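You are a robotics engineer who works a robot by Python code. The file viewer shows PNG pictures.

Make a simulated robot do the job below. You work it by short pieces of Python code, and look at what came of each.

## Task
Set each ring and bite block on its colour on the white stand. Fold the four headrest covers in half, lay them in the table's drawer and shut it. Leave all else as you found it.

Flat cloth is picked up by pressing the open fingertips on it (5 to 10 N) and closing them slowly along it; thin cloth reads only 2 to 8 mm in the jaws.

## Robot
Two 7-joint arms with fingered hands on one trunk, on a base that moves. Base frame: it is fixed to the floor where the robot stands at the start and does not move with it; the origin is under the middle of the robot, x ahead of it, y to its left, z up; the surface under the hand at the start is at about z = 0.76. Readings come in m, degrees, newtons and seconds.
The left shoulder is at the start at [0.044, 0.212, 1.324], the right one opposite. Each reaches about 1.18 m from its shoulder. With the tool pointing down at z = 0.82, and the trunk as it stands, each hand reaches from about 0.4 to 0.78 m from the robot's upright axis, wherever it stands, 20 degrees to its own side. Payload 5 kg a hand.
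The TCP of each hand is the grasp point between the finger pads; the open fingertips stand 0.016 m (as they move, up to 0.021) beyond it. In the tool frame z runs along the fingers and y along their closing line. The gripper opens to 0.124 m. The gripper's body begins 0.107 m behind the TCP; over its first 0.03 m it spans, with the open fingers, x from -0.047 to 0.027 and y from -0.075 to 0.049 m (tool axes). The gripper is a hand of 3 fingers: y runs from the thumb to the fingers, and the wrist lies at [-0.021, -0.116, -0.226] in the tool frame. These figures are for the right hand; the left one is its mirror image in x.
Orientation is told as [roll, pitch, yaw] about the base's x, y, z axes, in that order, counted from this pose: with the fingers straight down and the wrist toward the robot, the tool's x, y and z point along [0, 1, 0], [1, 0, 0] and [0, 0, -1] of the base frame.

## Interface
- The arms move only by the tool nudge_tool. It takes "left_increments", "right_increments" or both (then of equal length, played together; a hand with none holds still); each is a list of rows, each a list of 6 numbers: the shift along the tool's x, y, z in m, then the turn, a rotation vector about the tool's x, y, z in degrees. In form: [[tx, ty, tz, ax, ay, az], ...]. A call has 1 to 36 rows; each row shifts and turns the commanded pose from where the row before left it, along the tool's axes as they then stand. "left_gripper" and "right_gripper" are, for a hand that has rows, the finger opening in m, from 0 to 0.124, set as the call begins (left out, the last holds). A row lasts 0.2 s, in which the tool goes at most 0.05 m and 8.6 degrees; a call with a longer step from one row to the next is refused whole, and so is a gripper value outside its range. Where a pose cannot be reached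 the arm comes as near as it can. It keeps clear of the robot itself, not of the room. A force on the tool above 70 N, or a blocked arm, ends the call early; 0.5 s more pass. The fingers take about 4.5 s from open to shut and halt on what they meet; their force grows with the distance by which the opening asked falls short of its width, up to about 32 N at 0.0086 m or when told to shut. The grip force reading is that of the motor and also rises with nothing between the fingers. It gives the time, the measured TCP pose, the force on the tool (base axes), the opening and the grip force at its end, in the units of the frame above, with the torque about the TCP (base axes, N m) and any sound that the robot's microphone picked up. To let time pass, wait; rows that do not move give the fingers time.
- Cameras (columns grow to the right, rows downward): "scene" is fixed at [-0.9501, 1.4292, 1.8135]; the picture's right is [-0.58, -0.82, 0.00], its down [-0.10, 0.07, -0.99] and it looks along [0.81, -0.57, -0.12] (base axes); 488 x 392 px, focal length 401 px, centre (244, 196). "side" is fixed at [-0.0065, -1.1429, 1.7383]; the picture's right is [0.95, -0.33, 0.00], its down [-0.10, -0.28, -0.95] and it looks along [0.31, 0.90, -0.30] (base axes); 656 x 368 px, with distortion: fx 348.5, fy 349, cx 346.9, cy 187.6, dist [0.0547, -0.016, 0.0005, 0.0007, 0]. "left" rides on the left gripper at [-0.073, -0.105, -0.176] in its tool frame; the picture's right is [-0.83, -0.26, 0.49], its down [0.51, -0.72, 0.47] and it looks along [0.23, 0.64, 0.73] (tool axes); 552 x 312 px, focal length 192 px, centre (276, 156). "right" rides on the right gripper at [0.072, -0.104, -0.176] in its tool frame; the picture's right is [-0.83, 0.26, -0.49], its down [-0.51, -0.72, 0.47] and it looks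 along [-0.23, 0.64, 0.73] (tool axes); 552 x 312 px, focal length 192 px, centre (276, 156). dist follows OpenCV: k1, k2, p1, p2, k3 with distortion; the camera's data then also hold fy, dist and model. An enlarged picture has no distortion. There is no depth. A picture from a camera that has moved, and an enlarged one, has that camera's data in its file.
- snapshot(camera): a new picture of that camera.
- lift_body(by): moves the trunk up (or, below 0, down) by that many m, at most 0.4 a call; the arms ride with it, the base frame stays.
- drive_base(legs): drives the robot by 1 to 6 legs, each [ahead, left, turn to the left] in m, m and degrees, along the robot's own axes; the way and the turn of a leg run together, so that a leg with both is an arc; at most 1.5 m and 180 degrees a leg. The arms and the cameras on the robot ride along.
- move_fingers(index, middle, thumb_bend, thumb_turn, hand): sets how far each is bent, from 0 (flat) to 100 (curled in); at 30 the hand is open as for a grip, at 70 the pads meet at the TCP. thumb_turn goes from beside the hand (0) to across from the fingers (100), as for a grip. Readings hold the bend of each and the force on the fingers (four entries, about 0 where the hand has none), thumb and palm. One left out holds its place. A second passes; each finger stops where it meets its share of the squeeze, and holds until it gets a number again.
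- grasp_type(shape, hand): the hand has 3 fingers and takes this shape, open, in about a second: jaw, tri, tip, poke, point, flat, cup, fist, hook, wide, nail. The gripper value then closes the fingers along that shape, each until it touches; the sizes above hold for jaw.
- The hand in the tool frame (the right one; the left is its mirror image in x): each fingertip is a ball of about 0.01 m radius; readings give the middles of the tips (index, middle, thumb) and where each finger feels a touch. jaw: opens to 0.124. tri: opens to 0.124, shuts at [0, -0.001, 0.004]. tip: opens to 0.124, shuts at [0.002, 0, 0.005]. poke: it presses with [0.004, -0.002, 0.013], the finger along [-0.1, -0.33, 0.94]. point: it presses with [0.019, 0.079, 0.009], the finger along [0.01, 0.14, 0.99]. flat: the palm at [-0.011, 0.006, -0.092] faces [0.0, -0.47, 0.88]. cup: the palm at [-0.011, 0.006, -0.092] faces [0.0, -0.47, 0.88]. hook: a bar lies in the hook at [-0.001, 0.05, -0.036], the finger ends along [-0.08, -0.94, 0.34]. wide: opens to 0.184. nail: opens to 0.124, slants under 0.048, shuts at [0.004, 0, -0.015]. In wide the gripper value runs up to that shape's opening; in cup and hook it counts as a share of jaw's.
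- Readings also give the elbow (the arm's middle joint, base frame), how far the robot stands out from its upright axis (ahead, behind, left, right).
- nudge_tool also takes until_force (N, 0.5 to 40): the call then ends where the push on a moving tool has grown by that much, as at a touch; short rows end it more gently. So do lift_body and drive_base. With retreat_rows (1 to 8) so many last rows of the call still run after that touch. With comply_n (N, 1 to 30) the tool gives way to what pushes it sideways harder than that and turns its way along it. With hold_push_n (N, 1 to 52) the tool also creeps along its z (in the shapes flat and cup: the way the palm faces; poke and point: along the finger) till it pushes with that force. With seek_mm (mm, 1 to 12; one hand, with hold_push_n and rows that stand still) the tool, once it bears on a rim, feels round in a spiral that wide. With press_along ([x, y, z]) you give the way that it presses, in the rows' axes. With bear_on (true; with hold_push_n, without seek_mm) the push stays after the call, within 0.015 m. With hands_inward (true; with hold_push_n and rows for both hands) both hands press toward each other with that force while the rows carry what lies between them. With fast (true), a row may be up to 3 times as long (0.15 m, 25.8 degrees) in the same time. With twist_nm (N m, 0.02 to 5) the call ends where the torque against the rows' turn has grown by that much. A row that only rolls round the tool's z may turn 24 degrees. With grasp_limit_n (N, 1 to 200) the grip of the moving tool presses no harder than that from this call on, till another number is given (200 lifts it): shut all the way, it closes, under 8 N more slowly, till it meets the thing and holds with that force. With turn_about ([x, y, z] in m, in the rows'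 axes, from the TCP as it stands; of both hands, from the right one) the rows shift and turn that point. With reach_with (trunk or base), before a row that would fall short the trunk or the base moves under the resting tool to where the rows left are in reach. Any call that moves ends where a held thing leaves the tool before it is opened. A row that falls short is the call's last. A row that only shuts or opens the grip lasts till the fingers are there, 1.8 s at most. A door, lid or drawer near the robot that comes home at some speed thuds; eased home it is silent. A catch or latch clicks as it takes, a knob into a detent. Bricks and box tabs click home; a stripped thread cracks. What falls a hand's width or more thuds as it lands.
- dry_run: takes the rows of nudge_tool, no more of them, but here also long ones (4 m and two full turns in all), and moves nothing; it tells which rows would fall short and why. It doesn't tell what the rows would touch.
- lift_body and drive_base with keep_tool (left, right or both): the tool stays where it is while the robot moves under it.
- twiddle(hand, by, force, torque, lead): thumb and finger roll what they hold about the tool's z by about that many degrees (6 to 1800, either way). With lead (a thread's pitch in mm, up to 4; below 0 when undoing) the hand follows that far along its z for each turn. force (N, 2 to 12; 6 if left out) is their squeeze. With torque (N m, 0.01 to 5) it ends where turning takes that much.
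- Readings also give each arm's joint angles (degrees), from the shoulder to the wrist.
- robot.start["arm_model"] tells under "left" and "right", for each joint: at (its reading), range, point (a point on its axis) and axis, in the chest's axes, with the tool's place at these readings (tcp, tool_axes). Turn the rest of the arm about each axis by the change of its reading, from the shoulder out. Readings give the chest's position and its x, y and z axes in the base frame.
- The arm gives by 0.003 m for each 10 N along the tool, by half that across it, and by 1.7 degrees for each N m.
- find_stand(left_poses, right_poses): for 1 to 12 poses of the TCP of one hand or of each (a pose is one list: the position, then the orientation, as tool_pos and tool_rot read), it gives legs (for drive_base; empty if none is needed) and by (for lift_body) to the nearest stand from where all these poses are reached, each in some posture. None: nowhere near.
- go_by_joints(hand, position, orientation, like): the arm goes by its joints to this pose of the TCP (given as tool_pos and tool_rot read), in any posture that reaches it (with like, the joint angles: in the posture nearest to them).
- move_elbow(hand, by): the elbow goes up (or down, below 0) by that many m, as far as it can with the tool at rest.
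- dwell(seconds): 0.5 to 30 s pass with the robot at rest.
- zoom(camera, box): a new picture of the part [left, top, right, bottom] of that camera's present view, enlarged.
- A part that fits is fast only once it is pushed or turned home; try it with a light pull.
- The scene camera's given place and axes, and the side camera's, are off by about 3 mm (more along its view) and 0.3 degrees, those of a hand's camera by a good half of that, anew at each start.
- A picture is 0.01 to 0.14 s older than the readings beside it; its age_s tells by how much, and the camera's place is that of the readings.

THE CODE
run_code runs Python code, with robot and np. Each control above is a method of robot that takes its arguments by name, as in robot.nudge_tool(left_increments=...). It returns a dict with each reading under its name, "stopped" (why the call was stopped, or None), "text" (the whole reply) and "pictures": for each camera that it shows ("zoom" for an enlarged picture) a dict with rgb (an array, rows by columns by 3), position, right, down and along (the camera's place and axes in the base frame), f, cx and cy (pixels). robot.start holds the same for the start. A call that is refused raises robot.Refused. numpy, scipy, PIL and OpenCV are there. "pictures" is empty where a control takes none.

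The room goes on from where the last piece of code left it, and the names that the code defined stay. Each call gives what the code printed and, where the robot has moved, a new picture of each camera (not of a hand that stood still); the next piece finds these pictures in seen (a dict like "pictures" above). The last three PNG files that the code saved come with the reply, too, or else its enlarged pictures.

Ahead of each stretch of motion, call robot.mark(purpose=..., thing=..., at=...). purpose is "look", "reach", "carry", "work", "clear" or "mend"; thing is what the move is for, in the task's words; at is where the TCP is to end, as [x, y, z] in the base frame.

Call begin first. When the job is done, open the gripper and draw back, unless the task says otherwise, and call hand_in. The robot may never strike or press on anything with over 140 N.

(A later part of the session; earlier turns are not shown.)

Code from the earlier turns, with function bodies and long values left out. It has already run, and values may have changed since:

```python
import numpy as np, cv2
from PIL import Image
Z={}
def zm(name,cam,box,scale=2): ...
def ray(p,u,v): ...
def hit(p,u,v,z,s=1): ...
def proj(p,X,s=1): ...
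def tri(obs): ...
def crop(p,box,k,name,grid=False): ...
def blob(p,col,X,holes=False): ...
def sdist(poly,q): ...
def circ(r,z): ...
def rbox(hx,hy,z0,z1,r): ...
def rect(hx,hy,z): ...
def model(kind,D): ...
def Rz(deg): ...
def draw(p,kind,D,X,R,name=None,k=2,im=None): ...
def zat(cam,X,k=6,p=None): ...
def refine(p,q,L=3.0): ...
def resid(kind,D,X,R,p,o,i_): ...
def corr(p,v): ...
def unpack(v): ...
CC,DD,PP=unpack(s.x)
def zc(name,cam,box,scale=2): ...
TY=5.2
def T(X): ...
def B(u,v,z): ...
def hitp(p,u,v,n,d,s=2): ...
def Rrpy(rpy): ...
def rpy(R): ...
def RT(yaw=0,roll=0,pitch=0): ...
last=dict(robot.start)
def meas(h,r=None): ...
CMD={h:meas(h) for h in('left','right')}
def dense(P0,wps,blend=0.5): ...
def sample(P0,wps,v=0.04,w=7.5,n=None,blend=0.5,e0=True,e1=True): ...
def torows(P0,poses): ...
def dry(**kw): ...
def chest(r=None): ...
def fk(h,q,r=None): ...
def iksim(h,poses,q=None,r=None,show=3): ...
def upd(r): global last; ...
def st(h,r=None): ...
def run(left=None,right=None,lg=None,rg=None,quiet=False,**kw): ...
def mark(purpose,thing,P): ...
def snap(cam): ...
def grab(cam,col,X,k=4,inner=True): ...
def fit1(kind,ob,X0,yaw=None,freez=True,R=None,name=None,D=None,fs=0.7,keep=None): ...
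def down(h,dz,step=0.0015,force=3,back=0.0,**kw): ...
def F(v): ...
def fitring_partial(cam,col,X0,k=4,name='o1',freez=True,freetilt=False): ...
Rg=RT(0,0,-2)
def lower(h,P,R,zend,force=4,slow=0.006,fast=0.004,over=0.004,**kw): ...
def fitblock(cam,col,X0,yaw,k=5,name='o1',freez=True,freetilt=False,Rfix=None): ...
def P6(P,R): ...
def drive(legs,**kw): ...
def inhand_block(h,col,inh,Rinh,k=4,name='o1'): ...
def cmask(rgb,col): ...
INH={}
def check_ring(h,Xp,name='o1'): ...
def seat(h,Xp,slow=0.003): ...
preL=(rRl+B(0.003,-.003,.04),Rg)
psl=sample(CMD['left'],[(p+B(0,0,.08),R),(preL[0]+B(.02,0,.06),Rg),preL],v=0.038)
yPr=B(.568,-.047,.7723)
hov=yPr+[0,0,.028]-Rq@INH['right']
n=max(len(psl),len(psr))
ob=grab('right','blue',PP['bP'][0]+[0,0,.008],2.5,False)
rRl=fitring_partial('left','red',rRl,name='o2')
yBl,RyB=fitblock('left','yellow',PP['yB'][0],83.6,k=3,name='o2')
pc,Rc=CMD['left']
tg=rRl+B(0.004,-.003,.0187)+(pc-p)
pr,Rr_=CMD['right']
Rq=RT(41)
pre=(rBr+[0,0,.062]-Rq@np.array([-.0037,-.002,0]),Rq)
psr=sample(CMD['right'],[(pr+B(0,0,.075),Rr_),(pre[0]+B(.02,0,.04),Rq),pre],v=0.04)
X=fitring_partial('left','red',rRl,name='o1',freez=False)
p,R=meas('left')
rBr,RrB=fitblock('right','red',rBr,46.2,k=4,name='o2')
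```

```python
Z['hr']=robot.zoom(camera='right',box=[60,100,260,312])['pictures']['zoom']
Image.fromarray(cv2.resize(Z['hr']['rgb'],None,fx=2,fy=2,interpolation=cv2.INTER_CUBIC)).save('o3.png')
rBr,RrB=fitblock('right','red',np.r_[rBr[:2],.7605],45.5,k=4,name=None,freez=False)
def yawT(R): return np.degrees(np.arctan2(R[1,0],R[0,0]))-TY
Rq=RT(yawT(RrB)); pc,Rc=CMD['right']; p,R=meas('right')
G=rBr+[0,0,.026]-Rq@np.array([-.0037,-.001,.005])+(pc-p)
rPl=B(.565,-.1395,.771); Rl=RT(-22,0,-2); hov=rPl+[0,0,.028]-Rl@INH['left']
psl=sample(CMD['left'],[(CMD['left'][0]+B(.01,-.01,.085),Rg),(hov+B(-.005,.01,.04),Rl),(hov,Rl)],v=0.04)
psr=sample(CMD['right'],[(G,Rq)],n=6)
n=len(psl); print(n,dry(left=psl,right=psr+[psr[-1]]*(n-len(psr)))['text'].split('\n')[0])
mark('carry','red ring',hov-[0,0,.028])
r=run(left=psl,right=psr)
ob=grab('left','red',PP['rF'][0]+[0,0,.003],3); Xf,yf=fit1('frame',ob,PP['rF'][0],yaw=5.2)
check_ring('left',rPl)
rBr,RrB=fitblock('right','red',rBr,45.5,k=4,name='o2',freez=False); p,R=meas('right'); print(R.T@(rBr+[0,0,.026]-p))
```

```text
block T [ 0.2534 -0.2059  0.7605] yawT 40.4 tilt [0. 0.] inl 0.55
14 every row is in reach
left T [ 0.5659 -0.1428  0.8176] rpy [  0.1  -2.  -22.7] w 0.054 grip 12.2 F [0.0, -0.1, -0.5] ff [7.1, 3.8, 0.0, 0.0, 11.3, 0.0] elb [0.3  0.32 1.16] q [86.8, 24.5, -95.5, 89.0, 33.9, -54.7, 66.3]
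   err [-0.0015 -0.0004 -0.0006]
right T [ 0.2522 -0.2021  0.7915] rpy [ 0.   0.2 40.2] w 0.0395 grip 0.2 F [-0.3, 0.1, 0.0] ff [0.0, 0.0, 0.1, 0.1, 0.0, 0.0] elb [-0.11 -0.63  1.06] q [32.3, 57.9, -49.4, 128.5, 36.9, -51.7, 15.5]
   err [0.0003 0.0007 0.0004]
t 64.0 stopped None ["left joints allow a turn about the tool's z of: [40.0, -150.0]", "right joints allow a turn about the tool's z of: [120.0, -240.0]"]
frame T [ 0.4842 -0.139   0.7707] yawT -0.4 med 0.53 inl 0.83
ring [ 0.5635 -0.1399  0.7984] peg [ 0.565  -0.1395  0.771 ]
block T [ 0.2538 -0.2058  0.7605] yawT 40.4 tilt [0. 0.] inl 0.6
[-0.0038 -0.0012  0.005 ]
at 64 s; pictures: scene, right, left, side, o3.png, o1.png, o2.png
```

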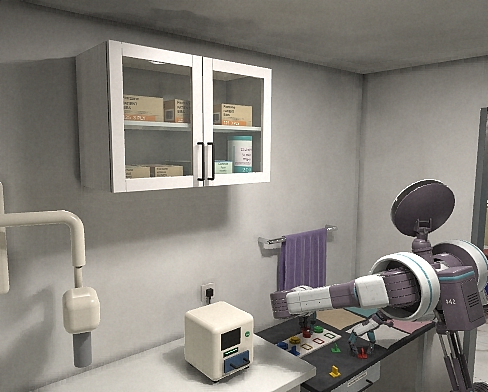

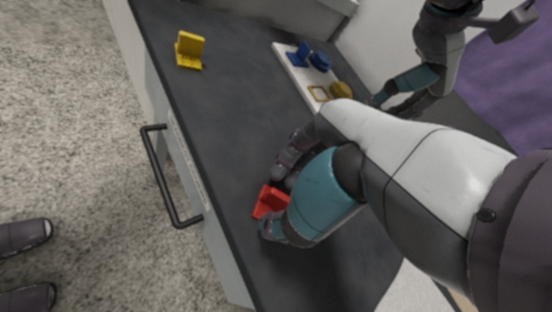

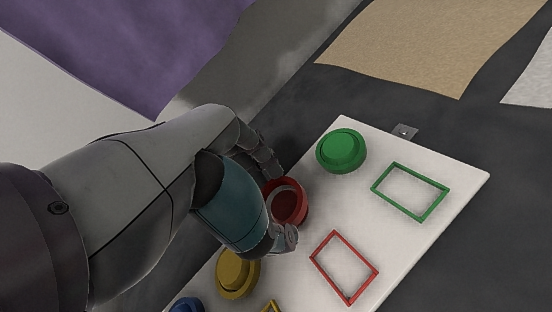

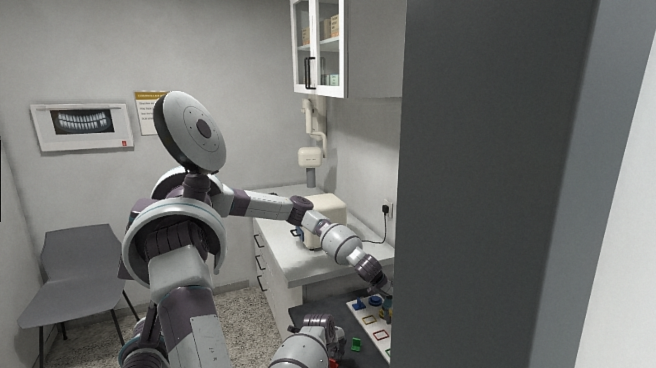

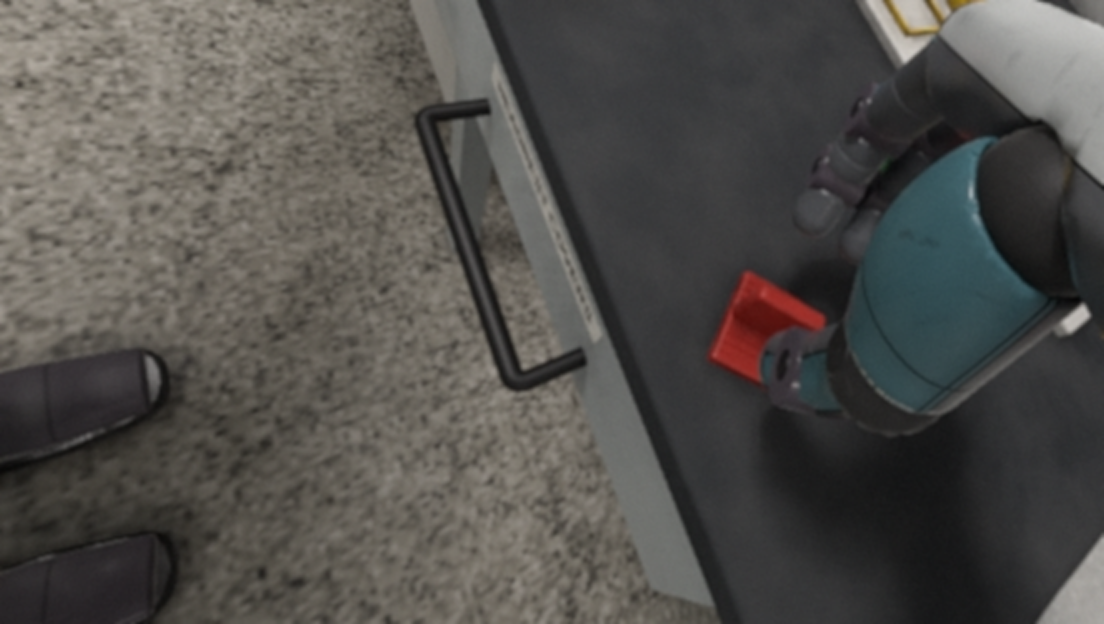

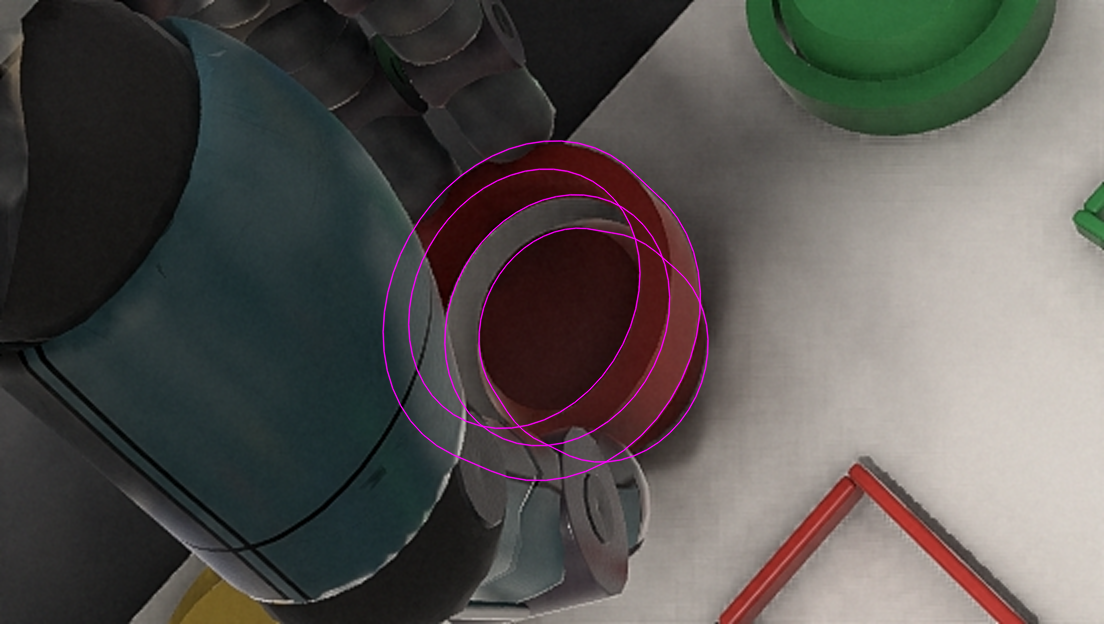

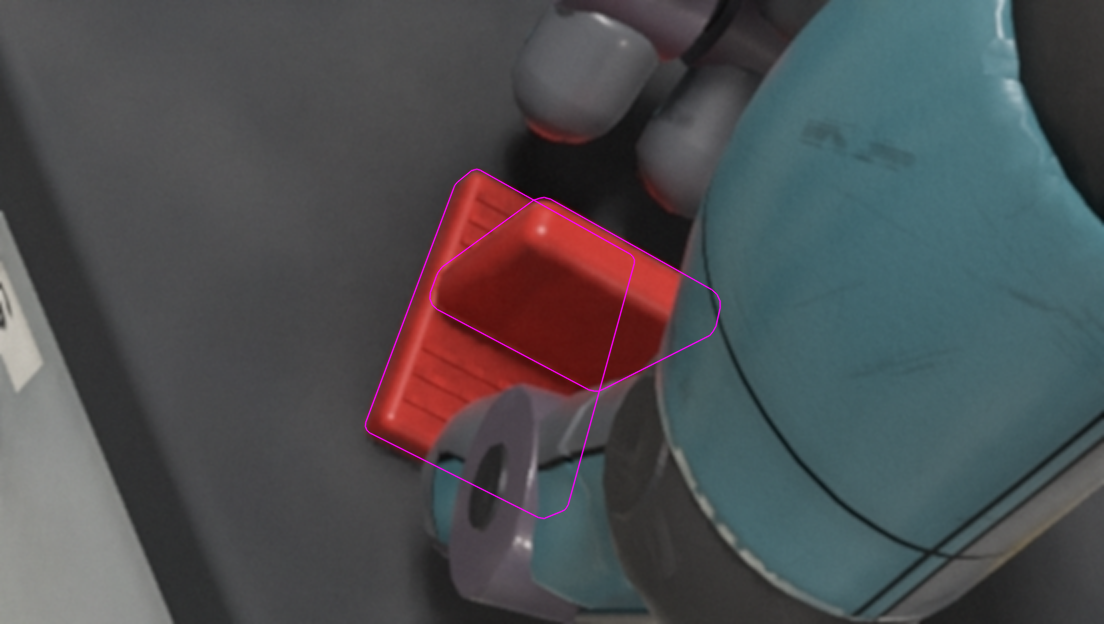

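```python
e=seat('left',B(.5657,-.1395,.771))
if abs(e[2])<0.002:
    mark('reach','red bite block',CMD['right'][0])
    r=run(left=[CMD['left']]*7,right=[CMD['right']]*7,lg=0.07,rg=0.0,grasp_limit_n=12)
    print(last['right_fingertips'])
    p,R=meas('right')
    inhR,RinhR=inhand_block('right','red',R.T@(rBr-p),R.T@RrB); print(inhR)
    p,R=CMD['left']
    Ry=RT(77.3-180)
    preY=(yBl+[0,0,.062]-Ry@np.array([.0037,-.005,0]),Ry)
    psl=sample(CMD['left'],[(p+B(0,0,.085),R),(preY[0]+B(.03,0,.05),RT(-90)),preY],v=0.04)
    print(len(psl),dry(left=psl+[(preY[0]-[0,0,.03],Ry)])['text'])
    iksim('left',psl,show=4)
```

```text
left T [ 0.5678 -0.1427  0.7888] rpy [  0.1  -2.2 -22.7] w 0.054 grip 12.3 F [0.8, 0.0, -0.2] ff [7.4, 4.1, 0.1, 0.0, 11.1, 0.0] elb [0.3  0.32 1.14] q [85.2, 23.7, -96.2, 86.4, 32.0, -52.5, 66.9]
   err [-0.0018 -0.0007  0.003 ]
t 67.1 stopped stopped in row 13 (left hand): the force on the tool changed by as much as was asked; the commanded pose now lies on the row's line, as far along as the tool got ["left joints allow a turn about the tool's z of: [40.0, -150.0]", "stopped in row 13 (left hand): the force on the tool changed by as much as was asked; the commanded pose now lies on the row's line, as far along as the tool got"]
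seat error [-0.0002 -0.0004 -0.0014]
left T [ 0.5678 -0.1425  0.7886] rpy [  0.1  -2.1 -22.7] w 0.0695 grip 0.0 F [0.1, 0.0, -0.3] ff [0.0, 0.1, 0.0, 0.0, 0.1, 0.0] elb [0.3  0.32 1.14] q [85.2, 23.7, -96.2, 86.4, 32.1, -52.5, 66.9]
   err [ 0.      0.0002 -0.0002]
right T [ 0.2521 -0.2023  0.7913] rpy [ 0.   0.2 40.2] w 0.003 grip 12.2 F [0.3, 0.3, 0.2] ff [6.4, 4.7, 0.0, 0.1, 11.0, 0.0] elb [-0.11 -0.63  1.06] q [32.3, 58.0, -49.4, 128.5, 36.9, -51.7, 15.5]
   err [0.0002 0.0006 0.0002]
t 70.2 stopped None ["left joints allow a turn about the tool's z of: [40.0, -150.0]", "right joints allow a turn about the tool's z of: [120.0, -240.0]"]
[[0.0077, 0.0135, 0.0054], [-0.0157, 0.0111, 0.0053], [-0.0013, -0.0107, 0.0036]]
change [-0.8  0.6  3.8  0.8  0.9 -8.5] inl 0.57 base T [ 0.253  -0.2051  0.7643] eul [ 1.2  0.1 31.9]
[-0.0027 -0.001   0.027 ]
15 every row is in reach
left fingertips at the last pose, as now bent (base frame): [[0.215, 0.012, 0.789], [0.24, 0.009, 0.789], [0.235, 0.101, 0.791]]
0 tcp [ 0.57 -0.14  0.8 ] elb [0.3  0.32 1.15] wr [ 0.46 -0.08  1.02] [ 86.  24. -96.  88.  33. -54.  67.] 0.0
4 tcp [ 0.49 -0.1   0.87] elb [0.29 0.41 1.21] wr [ 0.41 -0.01  1.1 ] [ 92.  35. -98. 105.  42. -49.  53.] 0.0
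8 tcp [ 0.37 -0.02  0.87] elb [0.24 0.5  1.25] wr [0.34 0.09 1.1 ] [  98.   48. -109.  119.   56.  -35.   22.] 0.0
12 tcp [0.25 0.04 0.85] elb [0.21 0.53 1.29] wr [0.28 0.15 1.08] [ 106.   53. -124.  126.   81.  -27.  -22.] 0.0
14 tcp [0.23 0.04 0.82] elb [0.22 0.52 1.28] wr [0.28 0.14 1.05] [ 104.   51. -126.  124.   86.  -26.  -34.] 0.0
at 70 s; pictures: scene, right, left, side, o1.png
```

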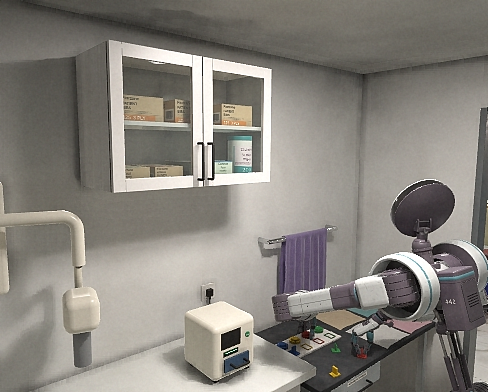

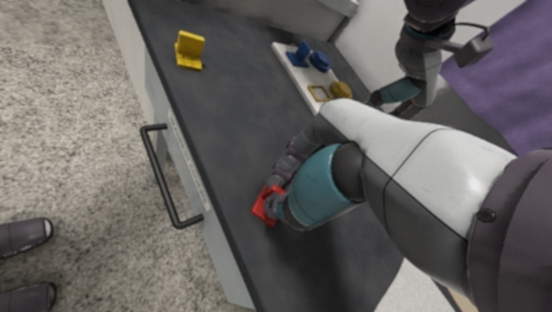

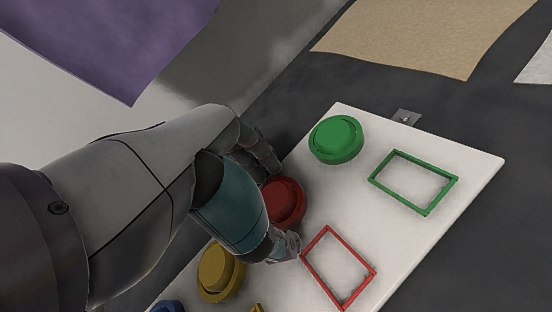

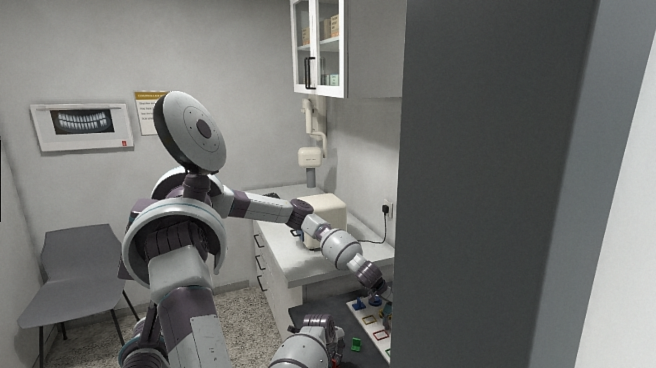

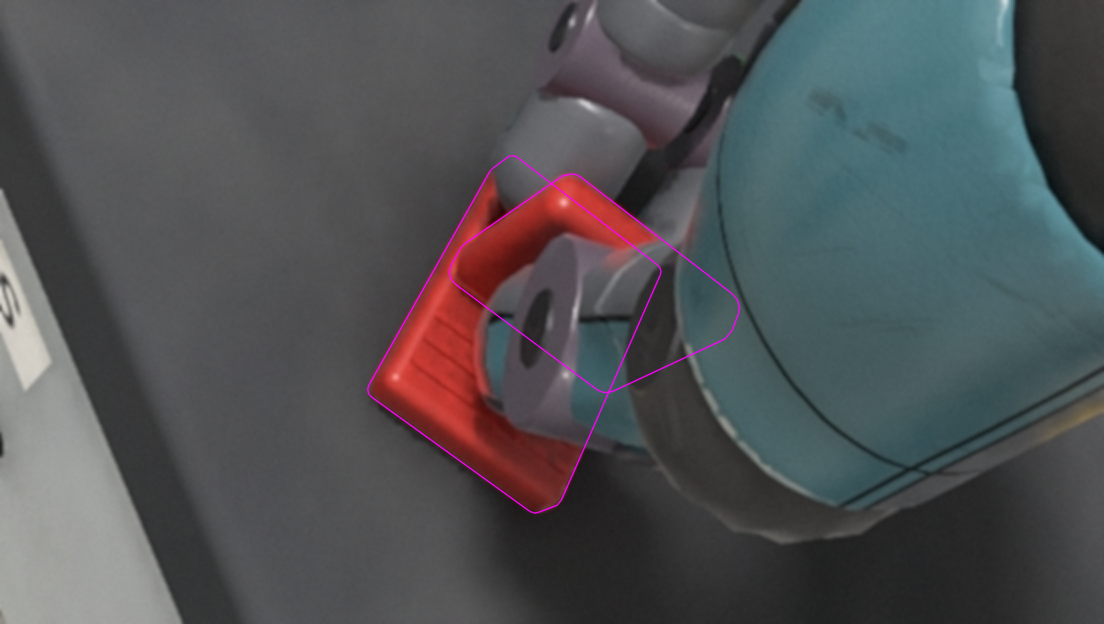

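```python
X,Rb=fitblock('right','red',np.r_[B(.2545,-.2055,0)[:2],.7605],37.2,k=4,name=None,freez=False)
p,R=meas('right'); inhR=R.T@(X-p); RinhR=R.T@Rb; print(inhR)
rFr=B(.4857,-.1452,.7725); Rp=Rz(TY)@RinhR.T; print(rpy(Rp))
hov=rFr+[0,0,.02]-Rp@inhR
psr=[CMD['right']]*5+sample(CMD['right'],[(CMD['right'][0]+B(.015,0,.075),CMD['right'][1]),(hov+B(-.015,0,.04),Rp),(hov,Rp)],v=0.038)
n=max(len(psl),len(psr)); print(len(psl),len(psr),dry(left=psl+[psl[-1]]*(n-len(psl)),right=psr+[psr[-1]]*(n-len(psr)))['text'].split('\n')[0])
mark('carry','red bite block',hov-[0,0,.02])
r=run(left=psl,right=psr,lg=0.04)
def check_block(h,inh,Rinh,Xf,yf,key,name='o1',name2='o2',cam2='scene'):
    p,R=meas(h); pz=zat(h,Xf+[0,0,.02],4,snap(h))
    im=draw(pz,'block',DD['block'],p+R@inh,R@Rinh); draw(pz,'frame',DD['frame'],Xf,Rz(yf),name,im=im)
    print('block',T(p+R@inh),round(yawT(R@Rinh),1),'frame',T(Xf))
    ps=corr(zat(cam2,Xf+[0,0,.02],6),CC[cam2]); off=Xf-PP[key][0]
    q=crop(ps,(ps['rgb'].shape[1]//2-110,ps['rgb'].shape[0]//2-80,ps['rgb'].shape[1]//2+110,ps['rgb'].shape[0]//2+80),2,None) if cam2=='scene' else ps
    im=draw(q,'block',DD['block'],p+R@inh-off,R@Rinh); draw(q,'frame',DD['frame'],PP[key][0],Rz(5.2),name2,im=im)
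ob=grab('right','yellow',PP['yF'][0]+[0,0,.003],3); Xf,yf=fit1('frame',ob,np.r_[PP['yF'][0][:2],.7725],yaw=5.2,freez=False)
rFr=Xf+Rz(yf)@np.array([0,-.0982,0])
check_block('right',inhR,RinhR,rFr,yf,'rF')
```

```text
block T [ 0.2551 -0.205   0.7605] yawT 31.8 tilt [0. 0.] inl 0.42
[-0.0039  0.0006  0.0308]
[ 0.      0.2    13.6172]
15 16 every row is in reach
left T [0.2339 0.034  0.8241] rpy [   0.1    0.3 -102.3] w 0.0414 grip 0.1 F [0.1, 0.2, 0.2] ff [0.0, 0.1, 0.0, 0.0, 0.1, 0.1] elb [0.22 0.52 1.28] q [103.3, 51.1, -124.9, 124.4, 84.5, -27.0, -32.0]
   err [-0.0001 -0.0015  0.0009]
right T [ 0.4854 -0.1419  0.8224] rpy [-0.1  0.6  8.2] w 0.0019 grip 12.0 F [0.3, -0.1, -0.1] ff [6.2, 5.4, 0.0, 0.0, 12.0, 0.1] elb [ 0.05 -0.47  0.97] q [49.3, 31.0, -47.9, 106.2, 22.2, -73.8, 37.9]
   err [ 0.0008 -0.0005 -0.0009]
t 73.9 stopped None ["left joints allow a turn about the tool's z of: [210.0, -130.0]", "right joints allow a turn about the tool's z of: [70.0, -210.0]"]
frame T [ 0.4863 -0.0464  0.7725] yawT -0.1 med 0.3 inl 0.9
block [ 0.4863 -0.1458  0.7916] -0.2 frame [ 0.4861 -0.1446  0.7725]
at 74 s; pictures: scene, right, left, side, o1.png, o2.png
```

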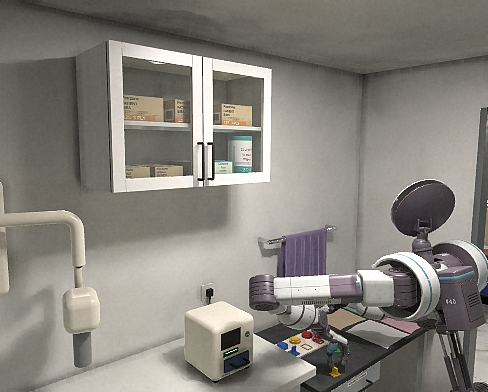

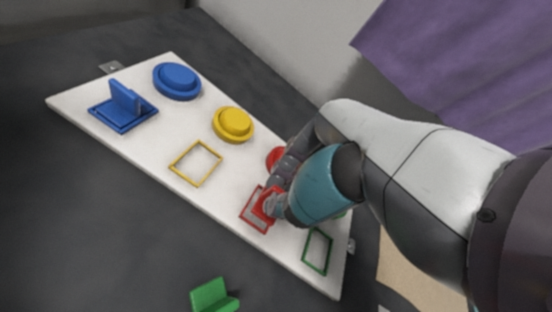

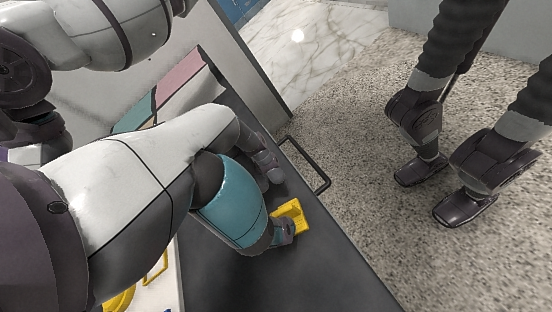

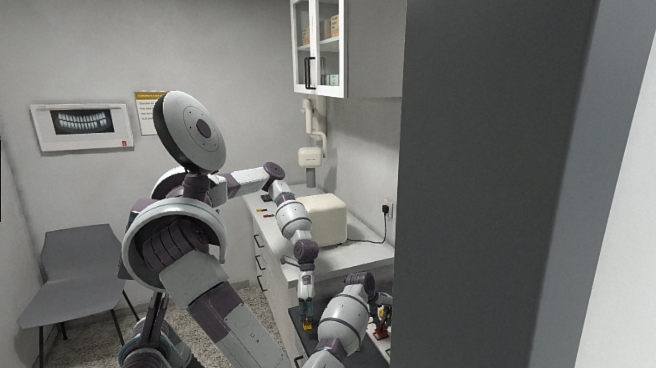

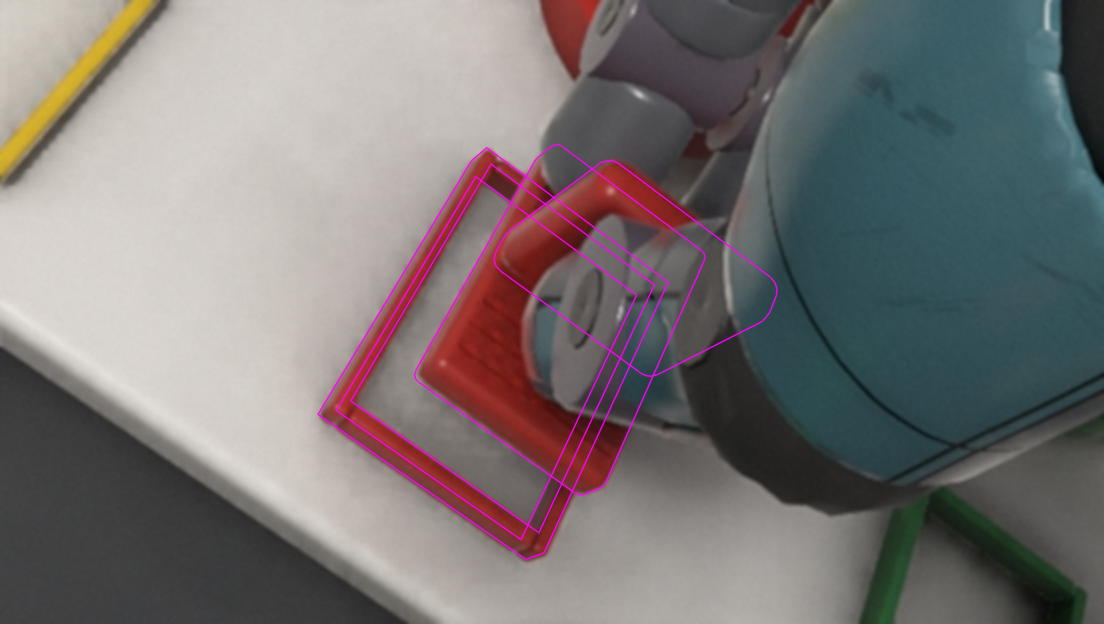

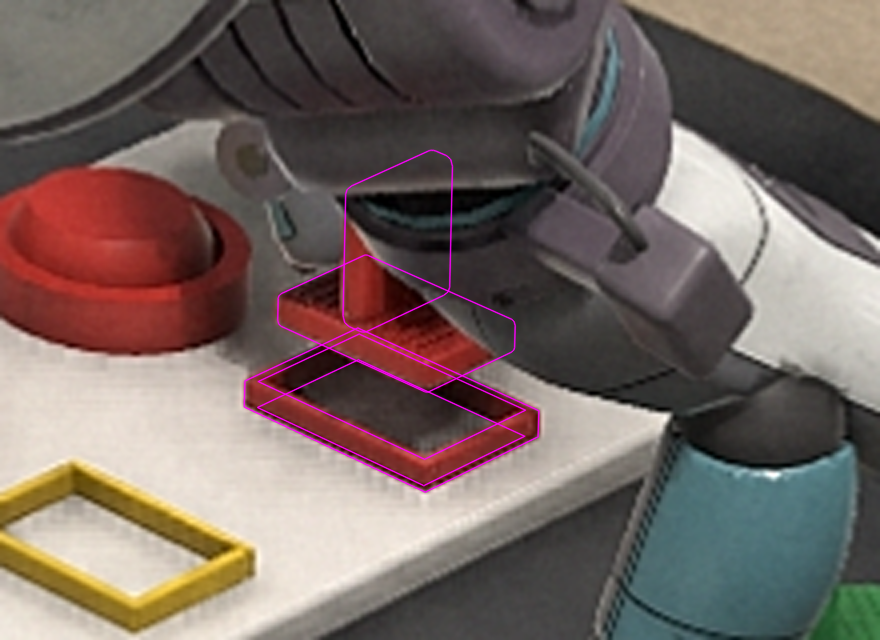

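```python
Z['hl2']=robot.zoom(camera='left',box=[240,100,400,220])['pictures']['zoom']
Image.fromarray(cv2.resize(Z['hl2']['rgb'],None,fx=2,fy=2,interpolation=cv2.INTER_CUBIC)).save('o3.png')
INH['right']=inhR
e=seat('right',rFr,slow=0.008)
yBl2,RyB=fitblock('left','yellow',yBl,82.5,k=4,name='o2')
yBl2,RyB=fitblock('left','yellow',np.r_[yBl[:2],.760],82.5,k=4,name='o2',freez=False)
```

```text
right T [ 0.4846 -0.1404  0.8029] rpy [-0.1  0.5  8.2] w 0.0023 grip 12.4 F [-0.2, 0.2, 0.7] ff [6.3, 5.7, 0.0, 0.0, 11.9, 0.0] elb [ 0.05 -0.47  0.97] q [48.1, 30.6, -48.3, 104.8, 21.0, -71.9, 37.9]
   err [ 0.0001 -0.0002  0.0048]
t 76.9 stopped stopped in row 13 (right hand): the force on the tool changed by as much as was asked; the commanded pose now lies on the row's line, as far along as the tool got ["right joints allow a turn about the tool's z of: [90.0, -210.0]", "stopped in row 13 (right hand): the force on the tool changed by as much as was asked; the commanded pose now lies on the row's line, as far along as the tool got"]
seat error [-0.0006  0.0003 -0.0004]
block T [0.2445 0.0392 0.7601] yawT 77.6 tilt [0. 0.] inl 0.67
block T [0.2445 0.0392 0.76  ] yawT 77.6 tilt [0. 0.] inl 0.67
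at 77 s; pictures: scene, right, side, o3.png, o2.png
```

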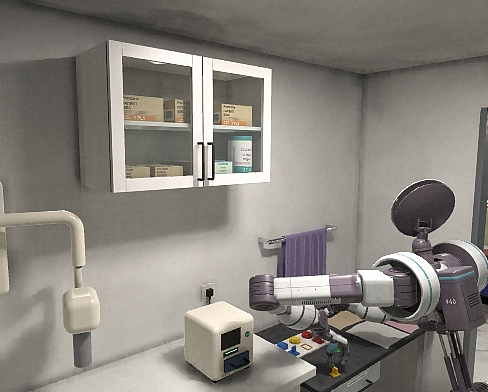

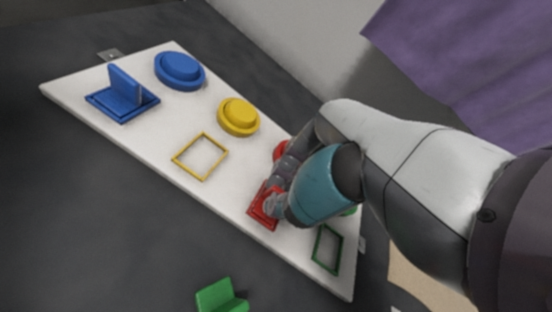

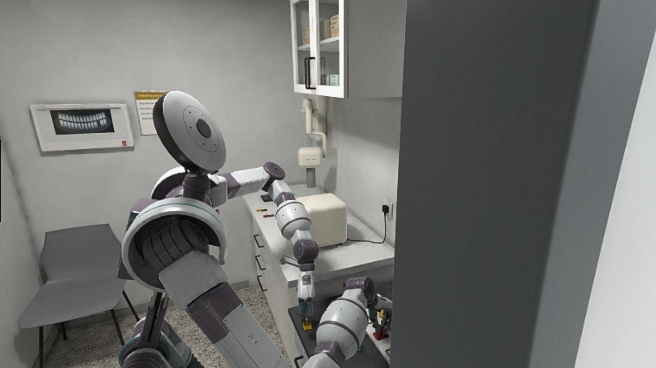

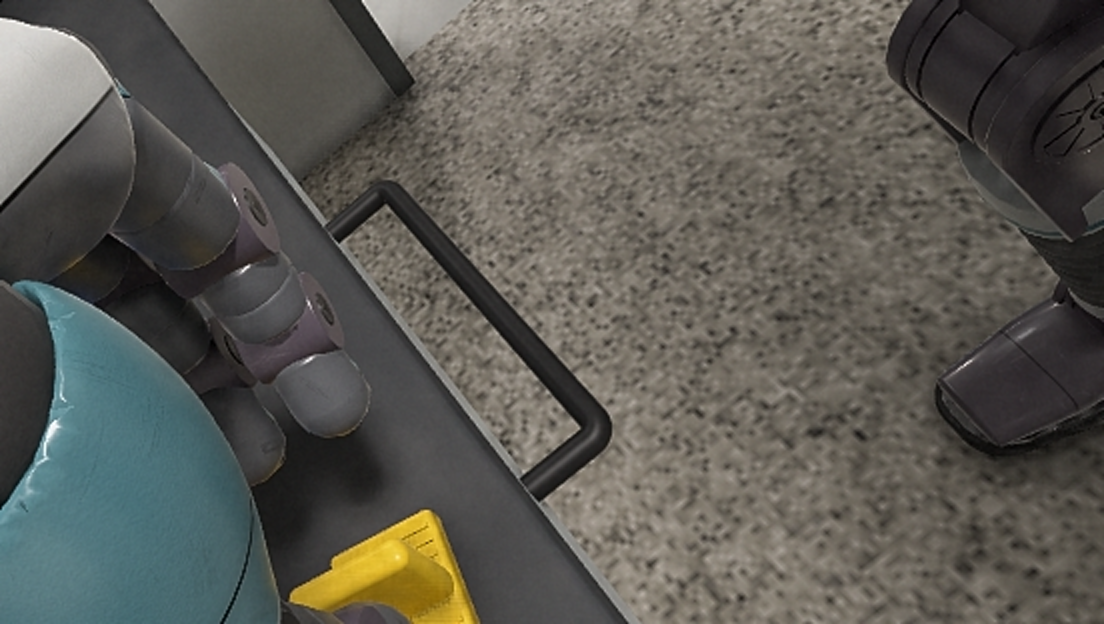

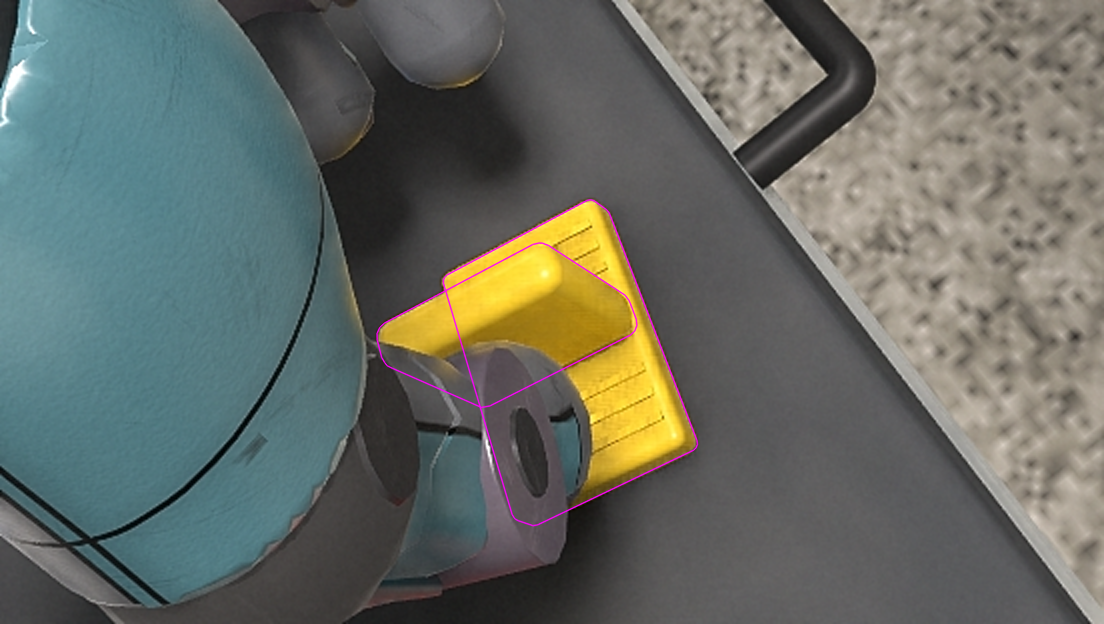

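```python
Ry=RT(77.6-180); pc,Rc=CMD['left']; p,R=meas('left')
G=yBl2+[0,0,.027]-Ry@np.array([.003,-.005,.006])+(pc-p)
pr,Rr_=CMD['right']
mark('reach','yellow bite block',G)
r=run(left=sample(CMD['left'],[(G,Ry)],n=6),right=[(pr,Rr_)]*6,rg=0.03)
gBr=B(.376,-.150,.7605); Rq=RT(49.3+3)
pre=(gBr+[0,0,.062]-Rq@np.array([-.003,0,0]),Rq)
psr=sample(CMD['right'],[(pr+B(0,0,.055),Rr_),(pre[0]+B(.01,0,.03),Rq),pre],v=0.036)
mark('reach','green bite block',pre[0]-[0,0,.03])
r=run(left=[(G,Ry)],right=psr,lg=0.0,rg=0.04,grasp_limit_n=12)
print(last['left_fingertips'])
X,Rb=fitblock('left','yellow',yBl2,82.8,k=4,name='o1',freez=False)
p,R=meas('left'); inhL=R.T@(X-p); RinhL=R.T@Rb; print(inhL)
gBr,RgB=fitblock('right','green',gBr,54.5,k=4,name='o2',freez=False)
```

```text
left T [0.2403 0.0354 0.7932] rpy [   0.     0.3 -102.3] w 0.0414 grip 0.0 F [-0.3, 0.0, -0.2] ff [0.0, 0.0, 0.0, 0.0, 0.0, 0.0] elb [0.23 0.51 1.26] q [100.3, 49.9, -124.8, 121.0, 84.9, -25.5, -34.5]
   err [-0.0006 -0.0011  0.001 ]
right T [ 0.4847 -0.1403  0.8028] rpy [-0.1  0.5  8.2] w 0.0281 grip 0.0 F [-0.2, 0.1, -0.1] ff [0.0, 0.0, 0.0, 0.0, 0.1, 0.0] elb [ 0.05 -0.47  0.97] q [48.1, 30.6, -48.3, 104.8, 21.0, -71.9, 37.9]
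   err [ 0.0001  0.0001 -0.0001]
t 78.5 stopped None ["left joints allow a turn about the tool's z of: [100.0, 0.0]", "right joints allow a turn about the tool's z of: [110.0, -210.0]"]
left T [0.2404 0.0352 0.793 ] rpy [   0.1    0.3 -102.3] w 0.003 grip 12.2 F [0.0, 0.2, 0.1] ff [6.5, 4.5, 0.0, 0.0, 11.2, 0.1] elb [0.23 0.51 1.26] q [100.2, 49.9, -124.8, 120.9, 84.9, -25.4, -34.6]
   err [-0.0005 -0.0013  0.0008]
right T [ 0.3734 -0.1486  0.8219] rpy [-0.2  0.  52.1] w 0.0365 grip 0.0 F [-0.2, 0.3, 0.1] ff [0.0, 0.0, 0.1, 0.0, 0.0, 0.1] elb [ 0.   -0.56  1.03] q [48.8, 45.3, -52.7, 114.4, 53.8, -58.2, -4.2]
   err [-0.0003 -0.0004 -0.0006]
t 81.0 stopped None ["left joints allow a turn about the tool's z of: [200.0, 0.0]", "right joints allow a turn about the tool's z of: [150.0, -190.0]"]
[[-0.0075, 0.0088, 0.0051], [0.016, 0.006, 0.0053], [-0.0001, -0.0161, 0.0033]]
block T [0.2448 0.0428 0.76  ] yawT 85.7 tilt [0. 0.] inl 0.57
[ 0.0027 -0.0082  0.033 ]
block T [ 0.3765 -0.149   0.7605] yawT 50.2 tilt [0. 0.] inl 0.6
at 81 s; pictures: scene, right, left, side, o1.png, o2.png
```

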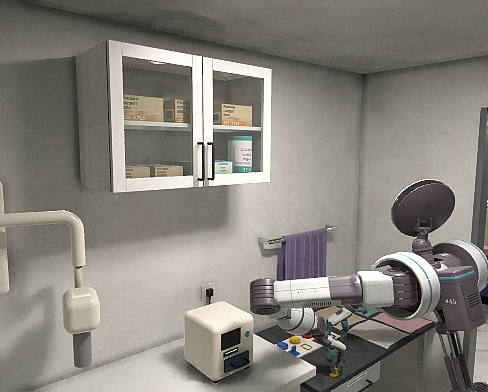

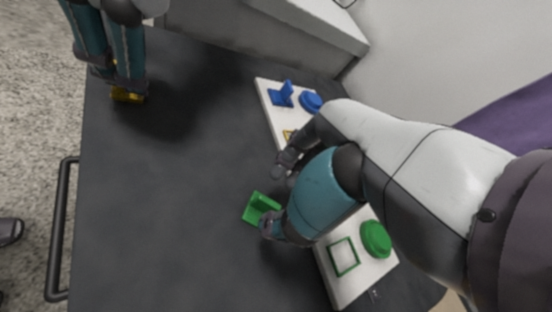

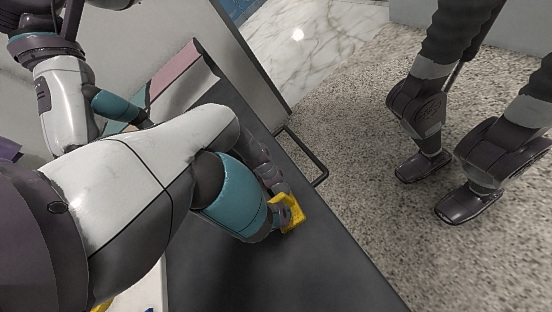

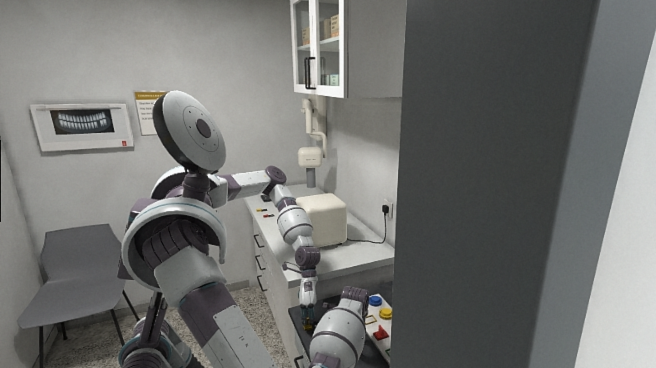

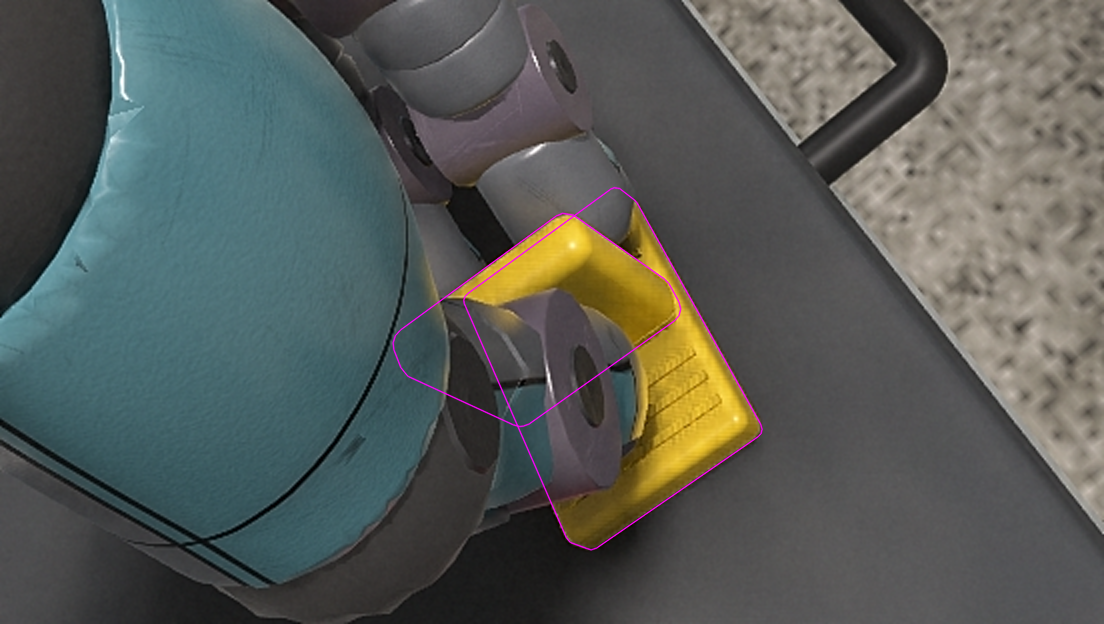

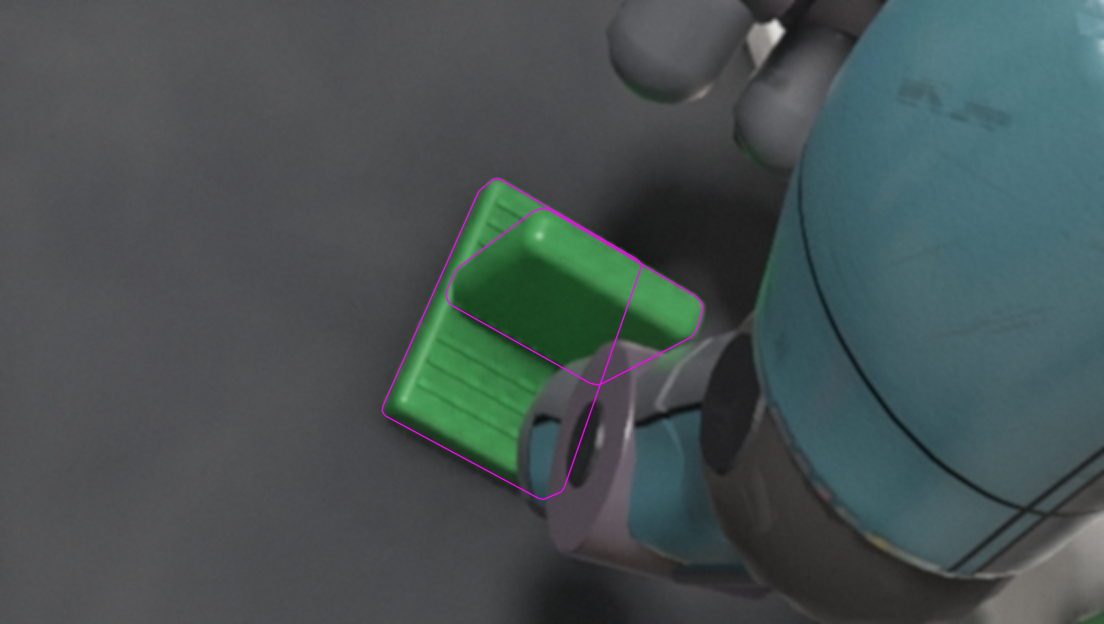

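```python
Rq=RT(53); pc,Rc=CMD['right']; p,R=meas('right')
G=gBr+[0,0,.026]-Rq@np.array([-.0035,0,.005])+(pc-p)
mark('reach','green bite block',G)
r=run(right=sample(CMD['right'],[(G,Rq)],n=5))
r=run(right=[(G,Rq)]*7,rg=0.0,grasp_limit_n=12)
print(last['right_fingertips'])
X,Rb=fitblock('right','green',gBr,50,k=4,name='o1',freez=False)
p,R=meas('right'); inhR=R.T@(X-p); RinhR=R.T@Rb; print(inhR)
gFr=B(.486,-.2428,.7725); Rp=Rz(TY)@RinhR.T
hovR=gFr+[0,0,.02]-Rp@inhR
psr=sample(CMD['right'],[(CMD['right'][0]+B(.005,-.005,.065),CMD['right'][1]),(hovR+B(-.01,0,.035),Rp),(hovR,Rp)],v=0.034)
yFl=B(.4838,-.041,.7705); RpL=Rz(TY+180)@RinhL.T; print(rpy(Rp),rpy(RpL))
hovL=yFl+[0,0,.02]-RpL@inhL
psl=sample(CMD['left'],[(CMD['left'][0]+B(.01,0,.07),RT(-95)),(hovL+B(-.01,0.0,.04),RpL),(hovL,RpL)],v=0.038)
n=max(len(psl),len(psr)); print(len(psl),len(psr),dry(left=psl+[psl[-1]]*(n-len(psl)),right=psr+[psr[-1]]*(n-len(psr)))['text'].split('\n')[0])
iksim('left',psl,show=5)
```

```text
right T [ 0.3735 -0.1463  0.7915] rpy [ 0.   0.  53.1] w 0.0365 grip 0.1 F [-0.1, 0.3, 0.2] ff [0.0, 0.1, 0.0, 0.1, 0.0, 0.0] elb [ 0.   -0.56  1.02] q [47.6, 44.4, -53.8, 111.6, 53.6, -55.8, -7.0]
   err [-0.0005  0.0002 -0.0006]
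t 82.3 stopped None ["right joints allow a turn about the tool's z of: [140.0, -190.0]"]
right T [ 0.3739 -0.1465  0.7919] rpy [-0.1  0.  53.1] w 0.0015 grip 12.2 F [-0.3, 0.3, 0.2] ff [7.2, 4.8, 0.0, 0.0, 12.0, 0.1] elb [ 0.   -0.56  1.02] q [47.6, 44.4, -53.7, 111.6, 53.6, -55.8, -7.0]
   err [-0.0001  0.     -0.0002]
t 85.1 stopped None ["right joints allow a turn about the tool's z of: [140.0, -190.0]"]
[[0.0087, 0.0129, 0.0055], [-0.0166, 0.0123, 0.0049], [-0.0004, -0.0109, 0.0032]]
block T [ 0.3777 -0.1472  0.7605] yawT 48.7 tilt [0. 0.] inl 0.43
[-0.0034  0.0018  0.0314]
[-0.1     0.      9.6428] [ 0.1     0.3    -2.8374]
16 11 every row is in reach
0 tcp [0.24 0.04 0.81] elb [0.22 0.52 1.27] wr [0.29 0.15 1.03] [ 101.   51. -124.  122.   85.  -26.  -33.] 0.0
5 tcp [0.32 0.01 0.86] elb [0.21 0.53 1.25] wr [0.3  0.13 1.09] [  97.   53. -111.  124.   52.  -34.   23.] 0.0
10 tcp [ 0.42 -0.02  0.86] elb [0.24 0.47 1.2 ] wr [0.33 0.05 1.09] [ 88.  45. -98. 118.  34. -57.  64.] 0.0
15 tcp [ 0.49 -0.04  0.82] elb [0.27 0.41 1.15] wr [ 0.38 -0.01  1.05] [ 84.  35. -94. 106.  28. -69.  81.] 0.0
at 85 s; pictures: scene, right, side, o1.png
```

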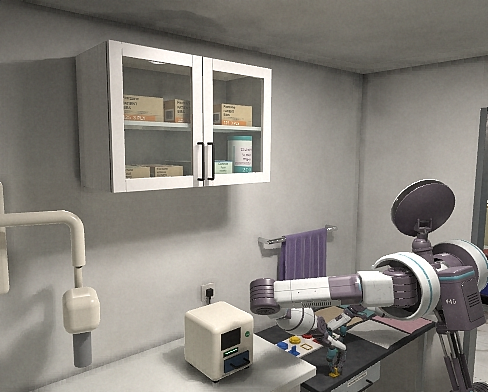

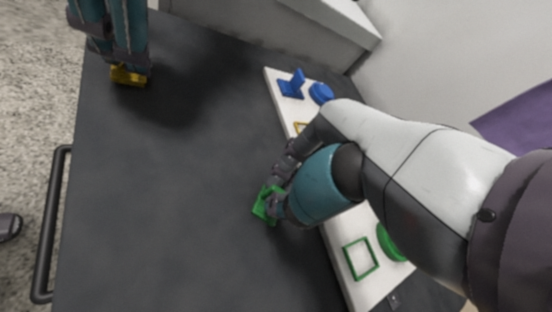

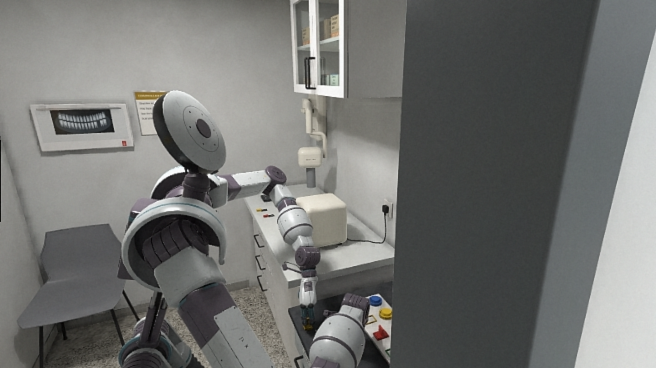

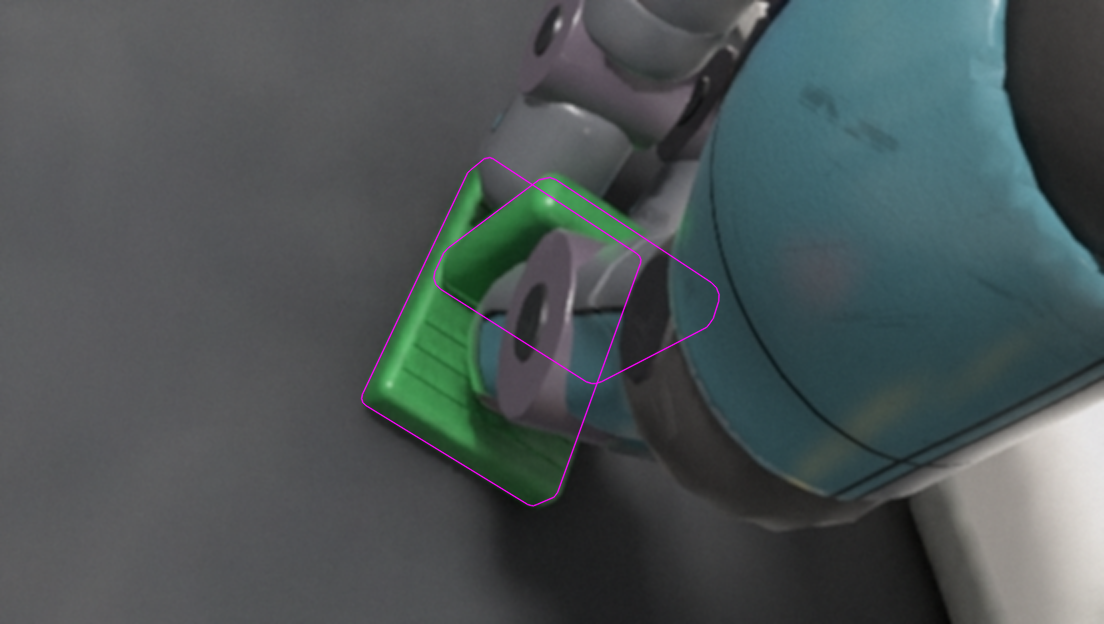

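```python
mark('carry','green and yellow bite blocks',hovR-[0,0,.02])
r=run(left=psl,right=psr)
check_block('right',inhR,RinhR,gFr,5.1,'gF',name='o1',name2=None)
check_block('left',inhL,RinhL,yFl,4.9,'yF',name='o2',name2=None)
ps=corr(zat('scene',PP['rF'][0]+[0,0,.02],6),CC['scene']); q=crop(ps,(94,96,394,296),2,None)
im=None
for h,inh_,Rin_,Xf,key in(('right',inhR,RinhR,gFr,'gF'),('left',inhL,RinhL,yFl,'yF')):
    p,R=meas(h); off=Xf-PP[key][0]
    im=draw(q,'block',DD['block'],p+R@inh_-off,R@Rin_,im=im); im=draw(q,'frame',DD['frame'],PP[key][0],Rz(5.2),'o3',im=im)
```

```text
left T [ 0.492  -0.0447  0.8245] rpy [ 0.4  0.1 -7.6] w 0.0023 grip 12.1 F [0.2, 0.0, -0.2] ff [6.5, 4.6, 0.0, 0.0, 11.1, 0.1] elb [0.26 0.41 1.15] q [83.3, 35.3, -93.7, 105.9, 28.0, -70.1, 81.6]
   err [0.0002 0.0002 0.001 ]
right T [ 0.4842 -0.2395  0.8239] rpy [-0.2 -0.3  4.6] w 0.0015 grip 12.1 F [0.1, 0.3, -0.4] ff [7.2, 5.2, 0.0, 0.1, 12.4, 0.1] elb [ 0.01 -0.53  1.  ] q [46.5, 39.2, -43.3, 107.2, 26.0, -69.3, 37.2]
   err [ 0.0002  0.     -0.    ]
t 88.9 stopped None ["left joints allow a turn about the tool's z of: [60.0, -110.0]", "right joints allow a turn about the tool's z of: [70.0, -210.0]"]
block [ 0.4864 -0.2428  0.7925] 0.2 frame [ 0.486  -0.2428  0.7725]
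block [ 0.4841 -0.0407  0.7915] -179.6 frame [ 0.4838 -0.041   0.7705]
at 89 s; pictures: scene, right, left, side, o1.png, o2.png, o3.png
```

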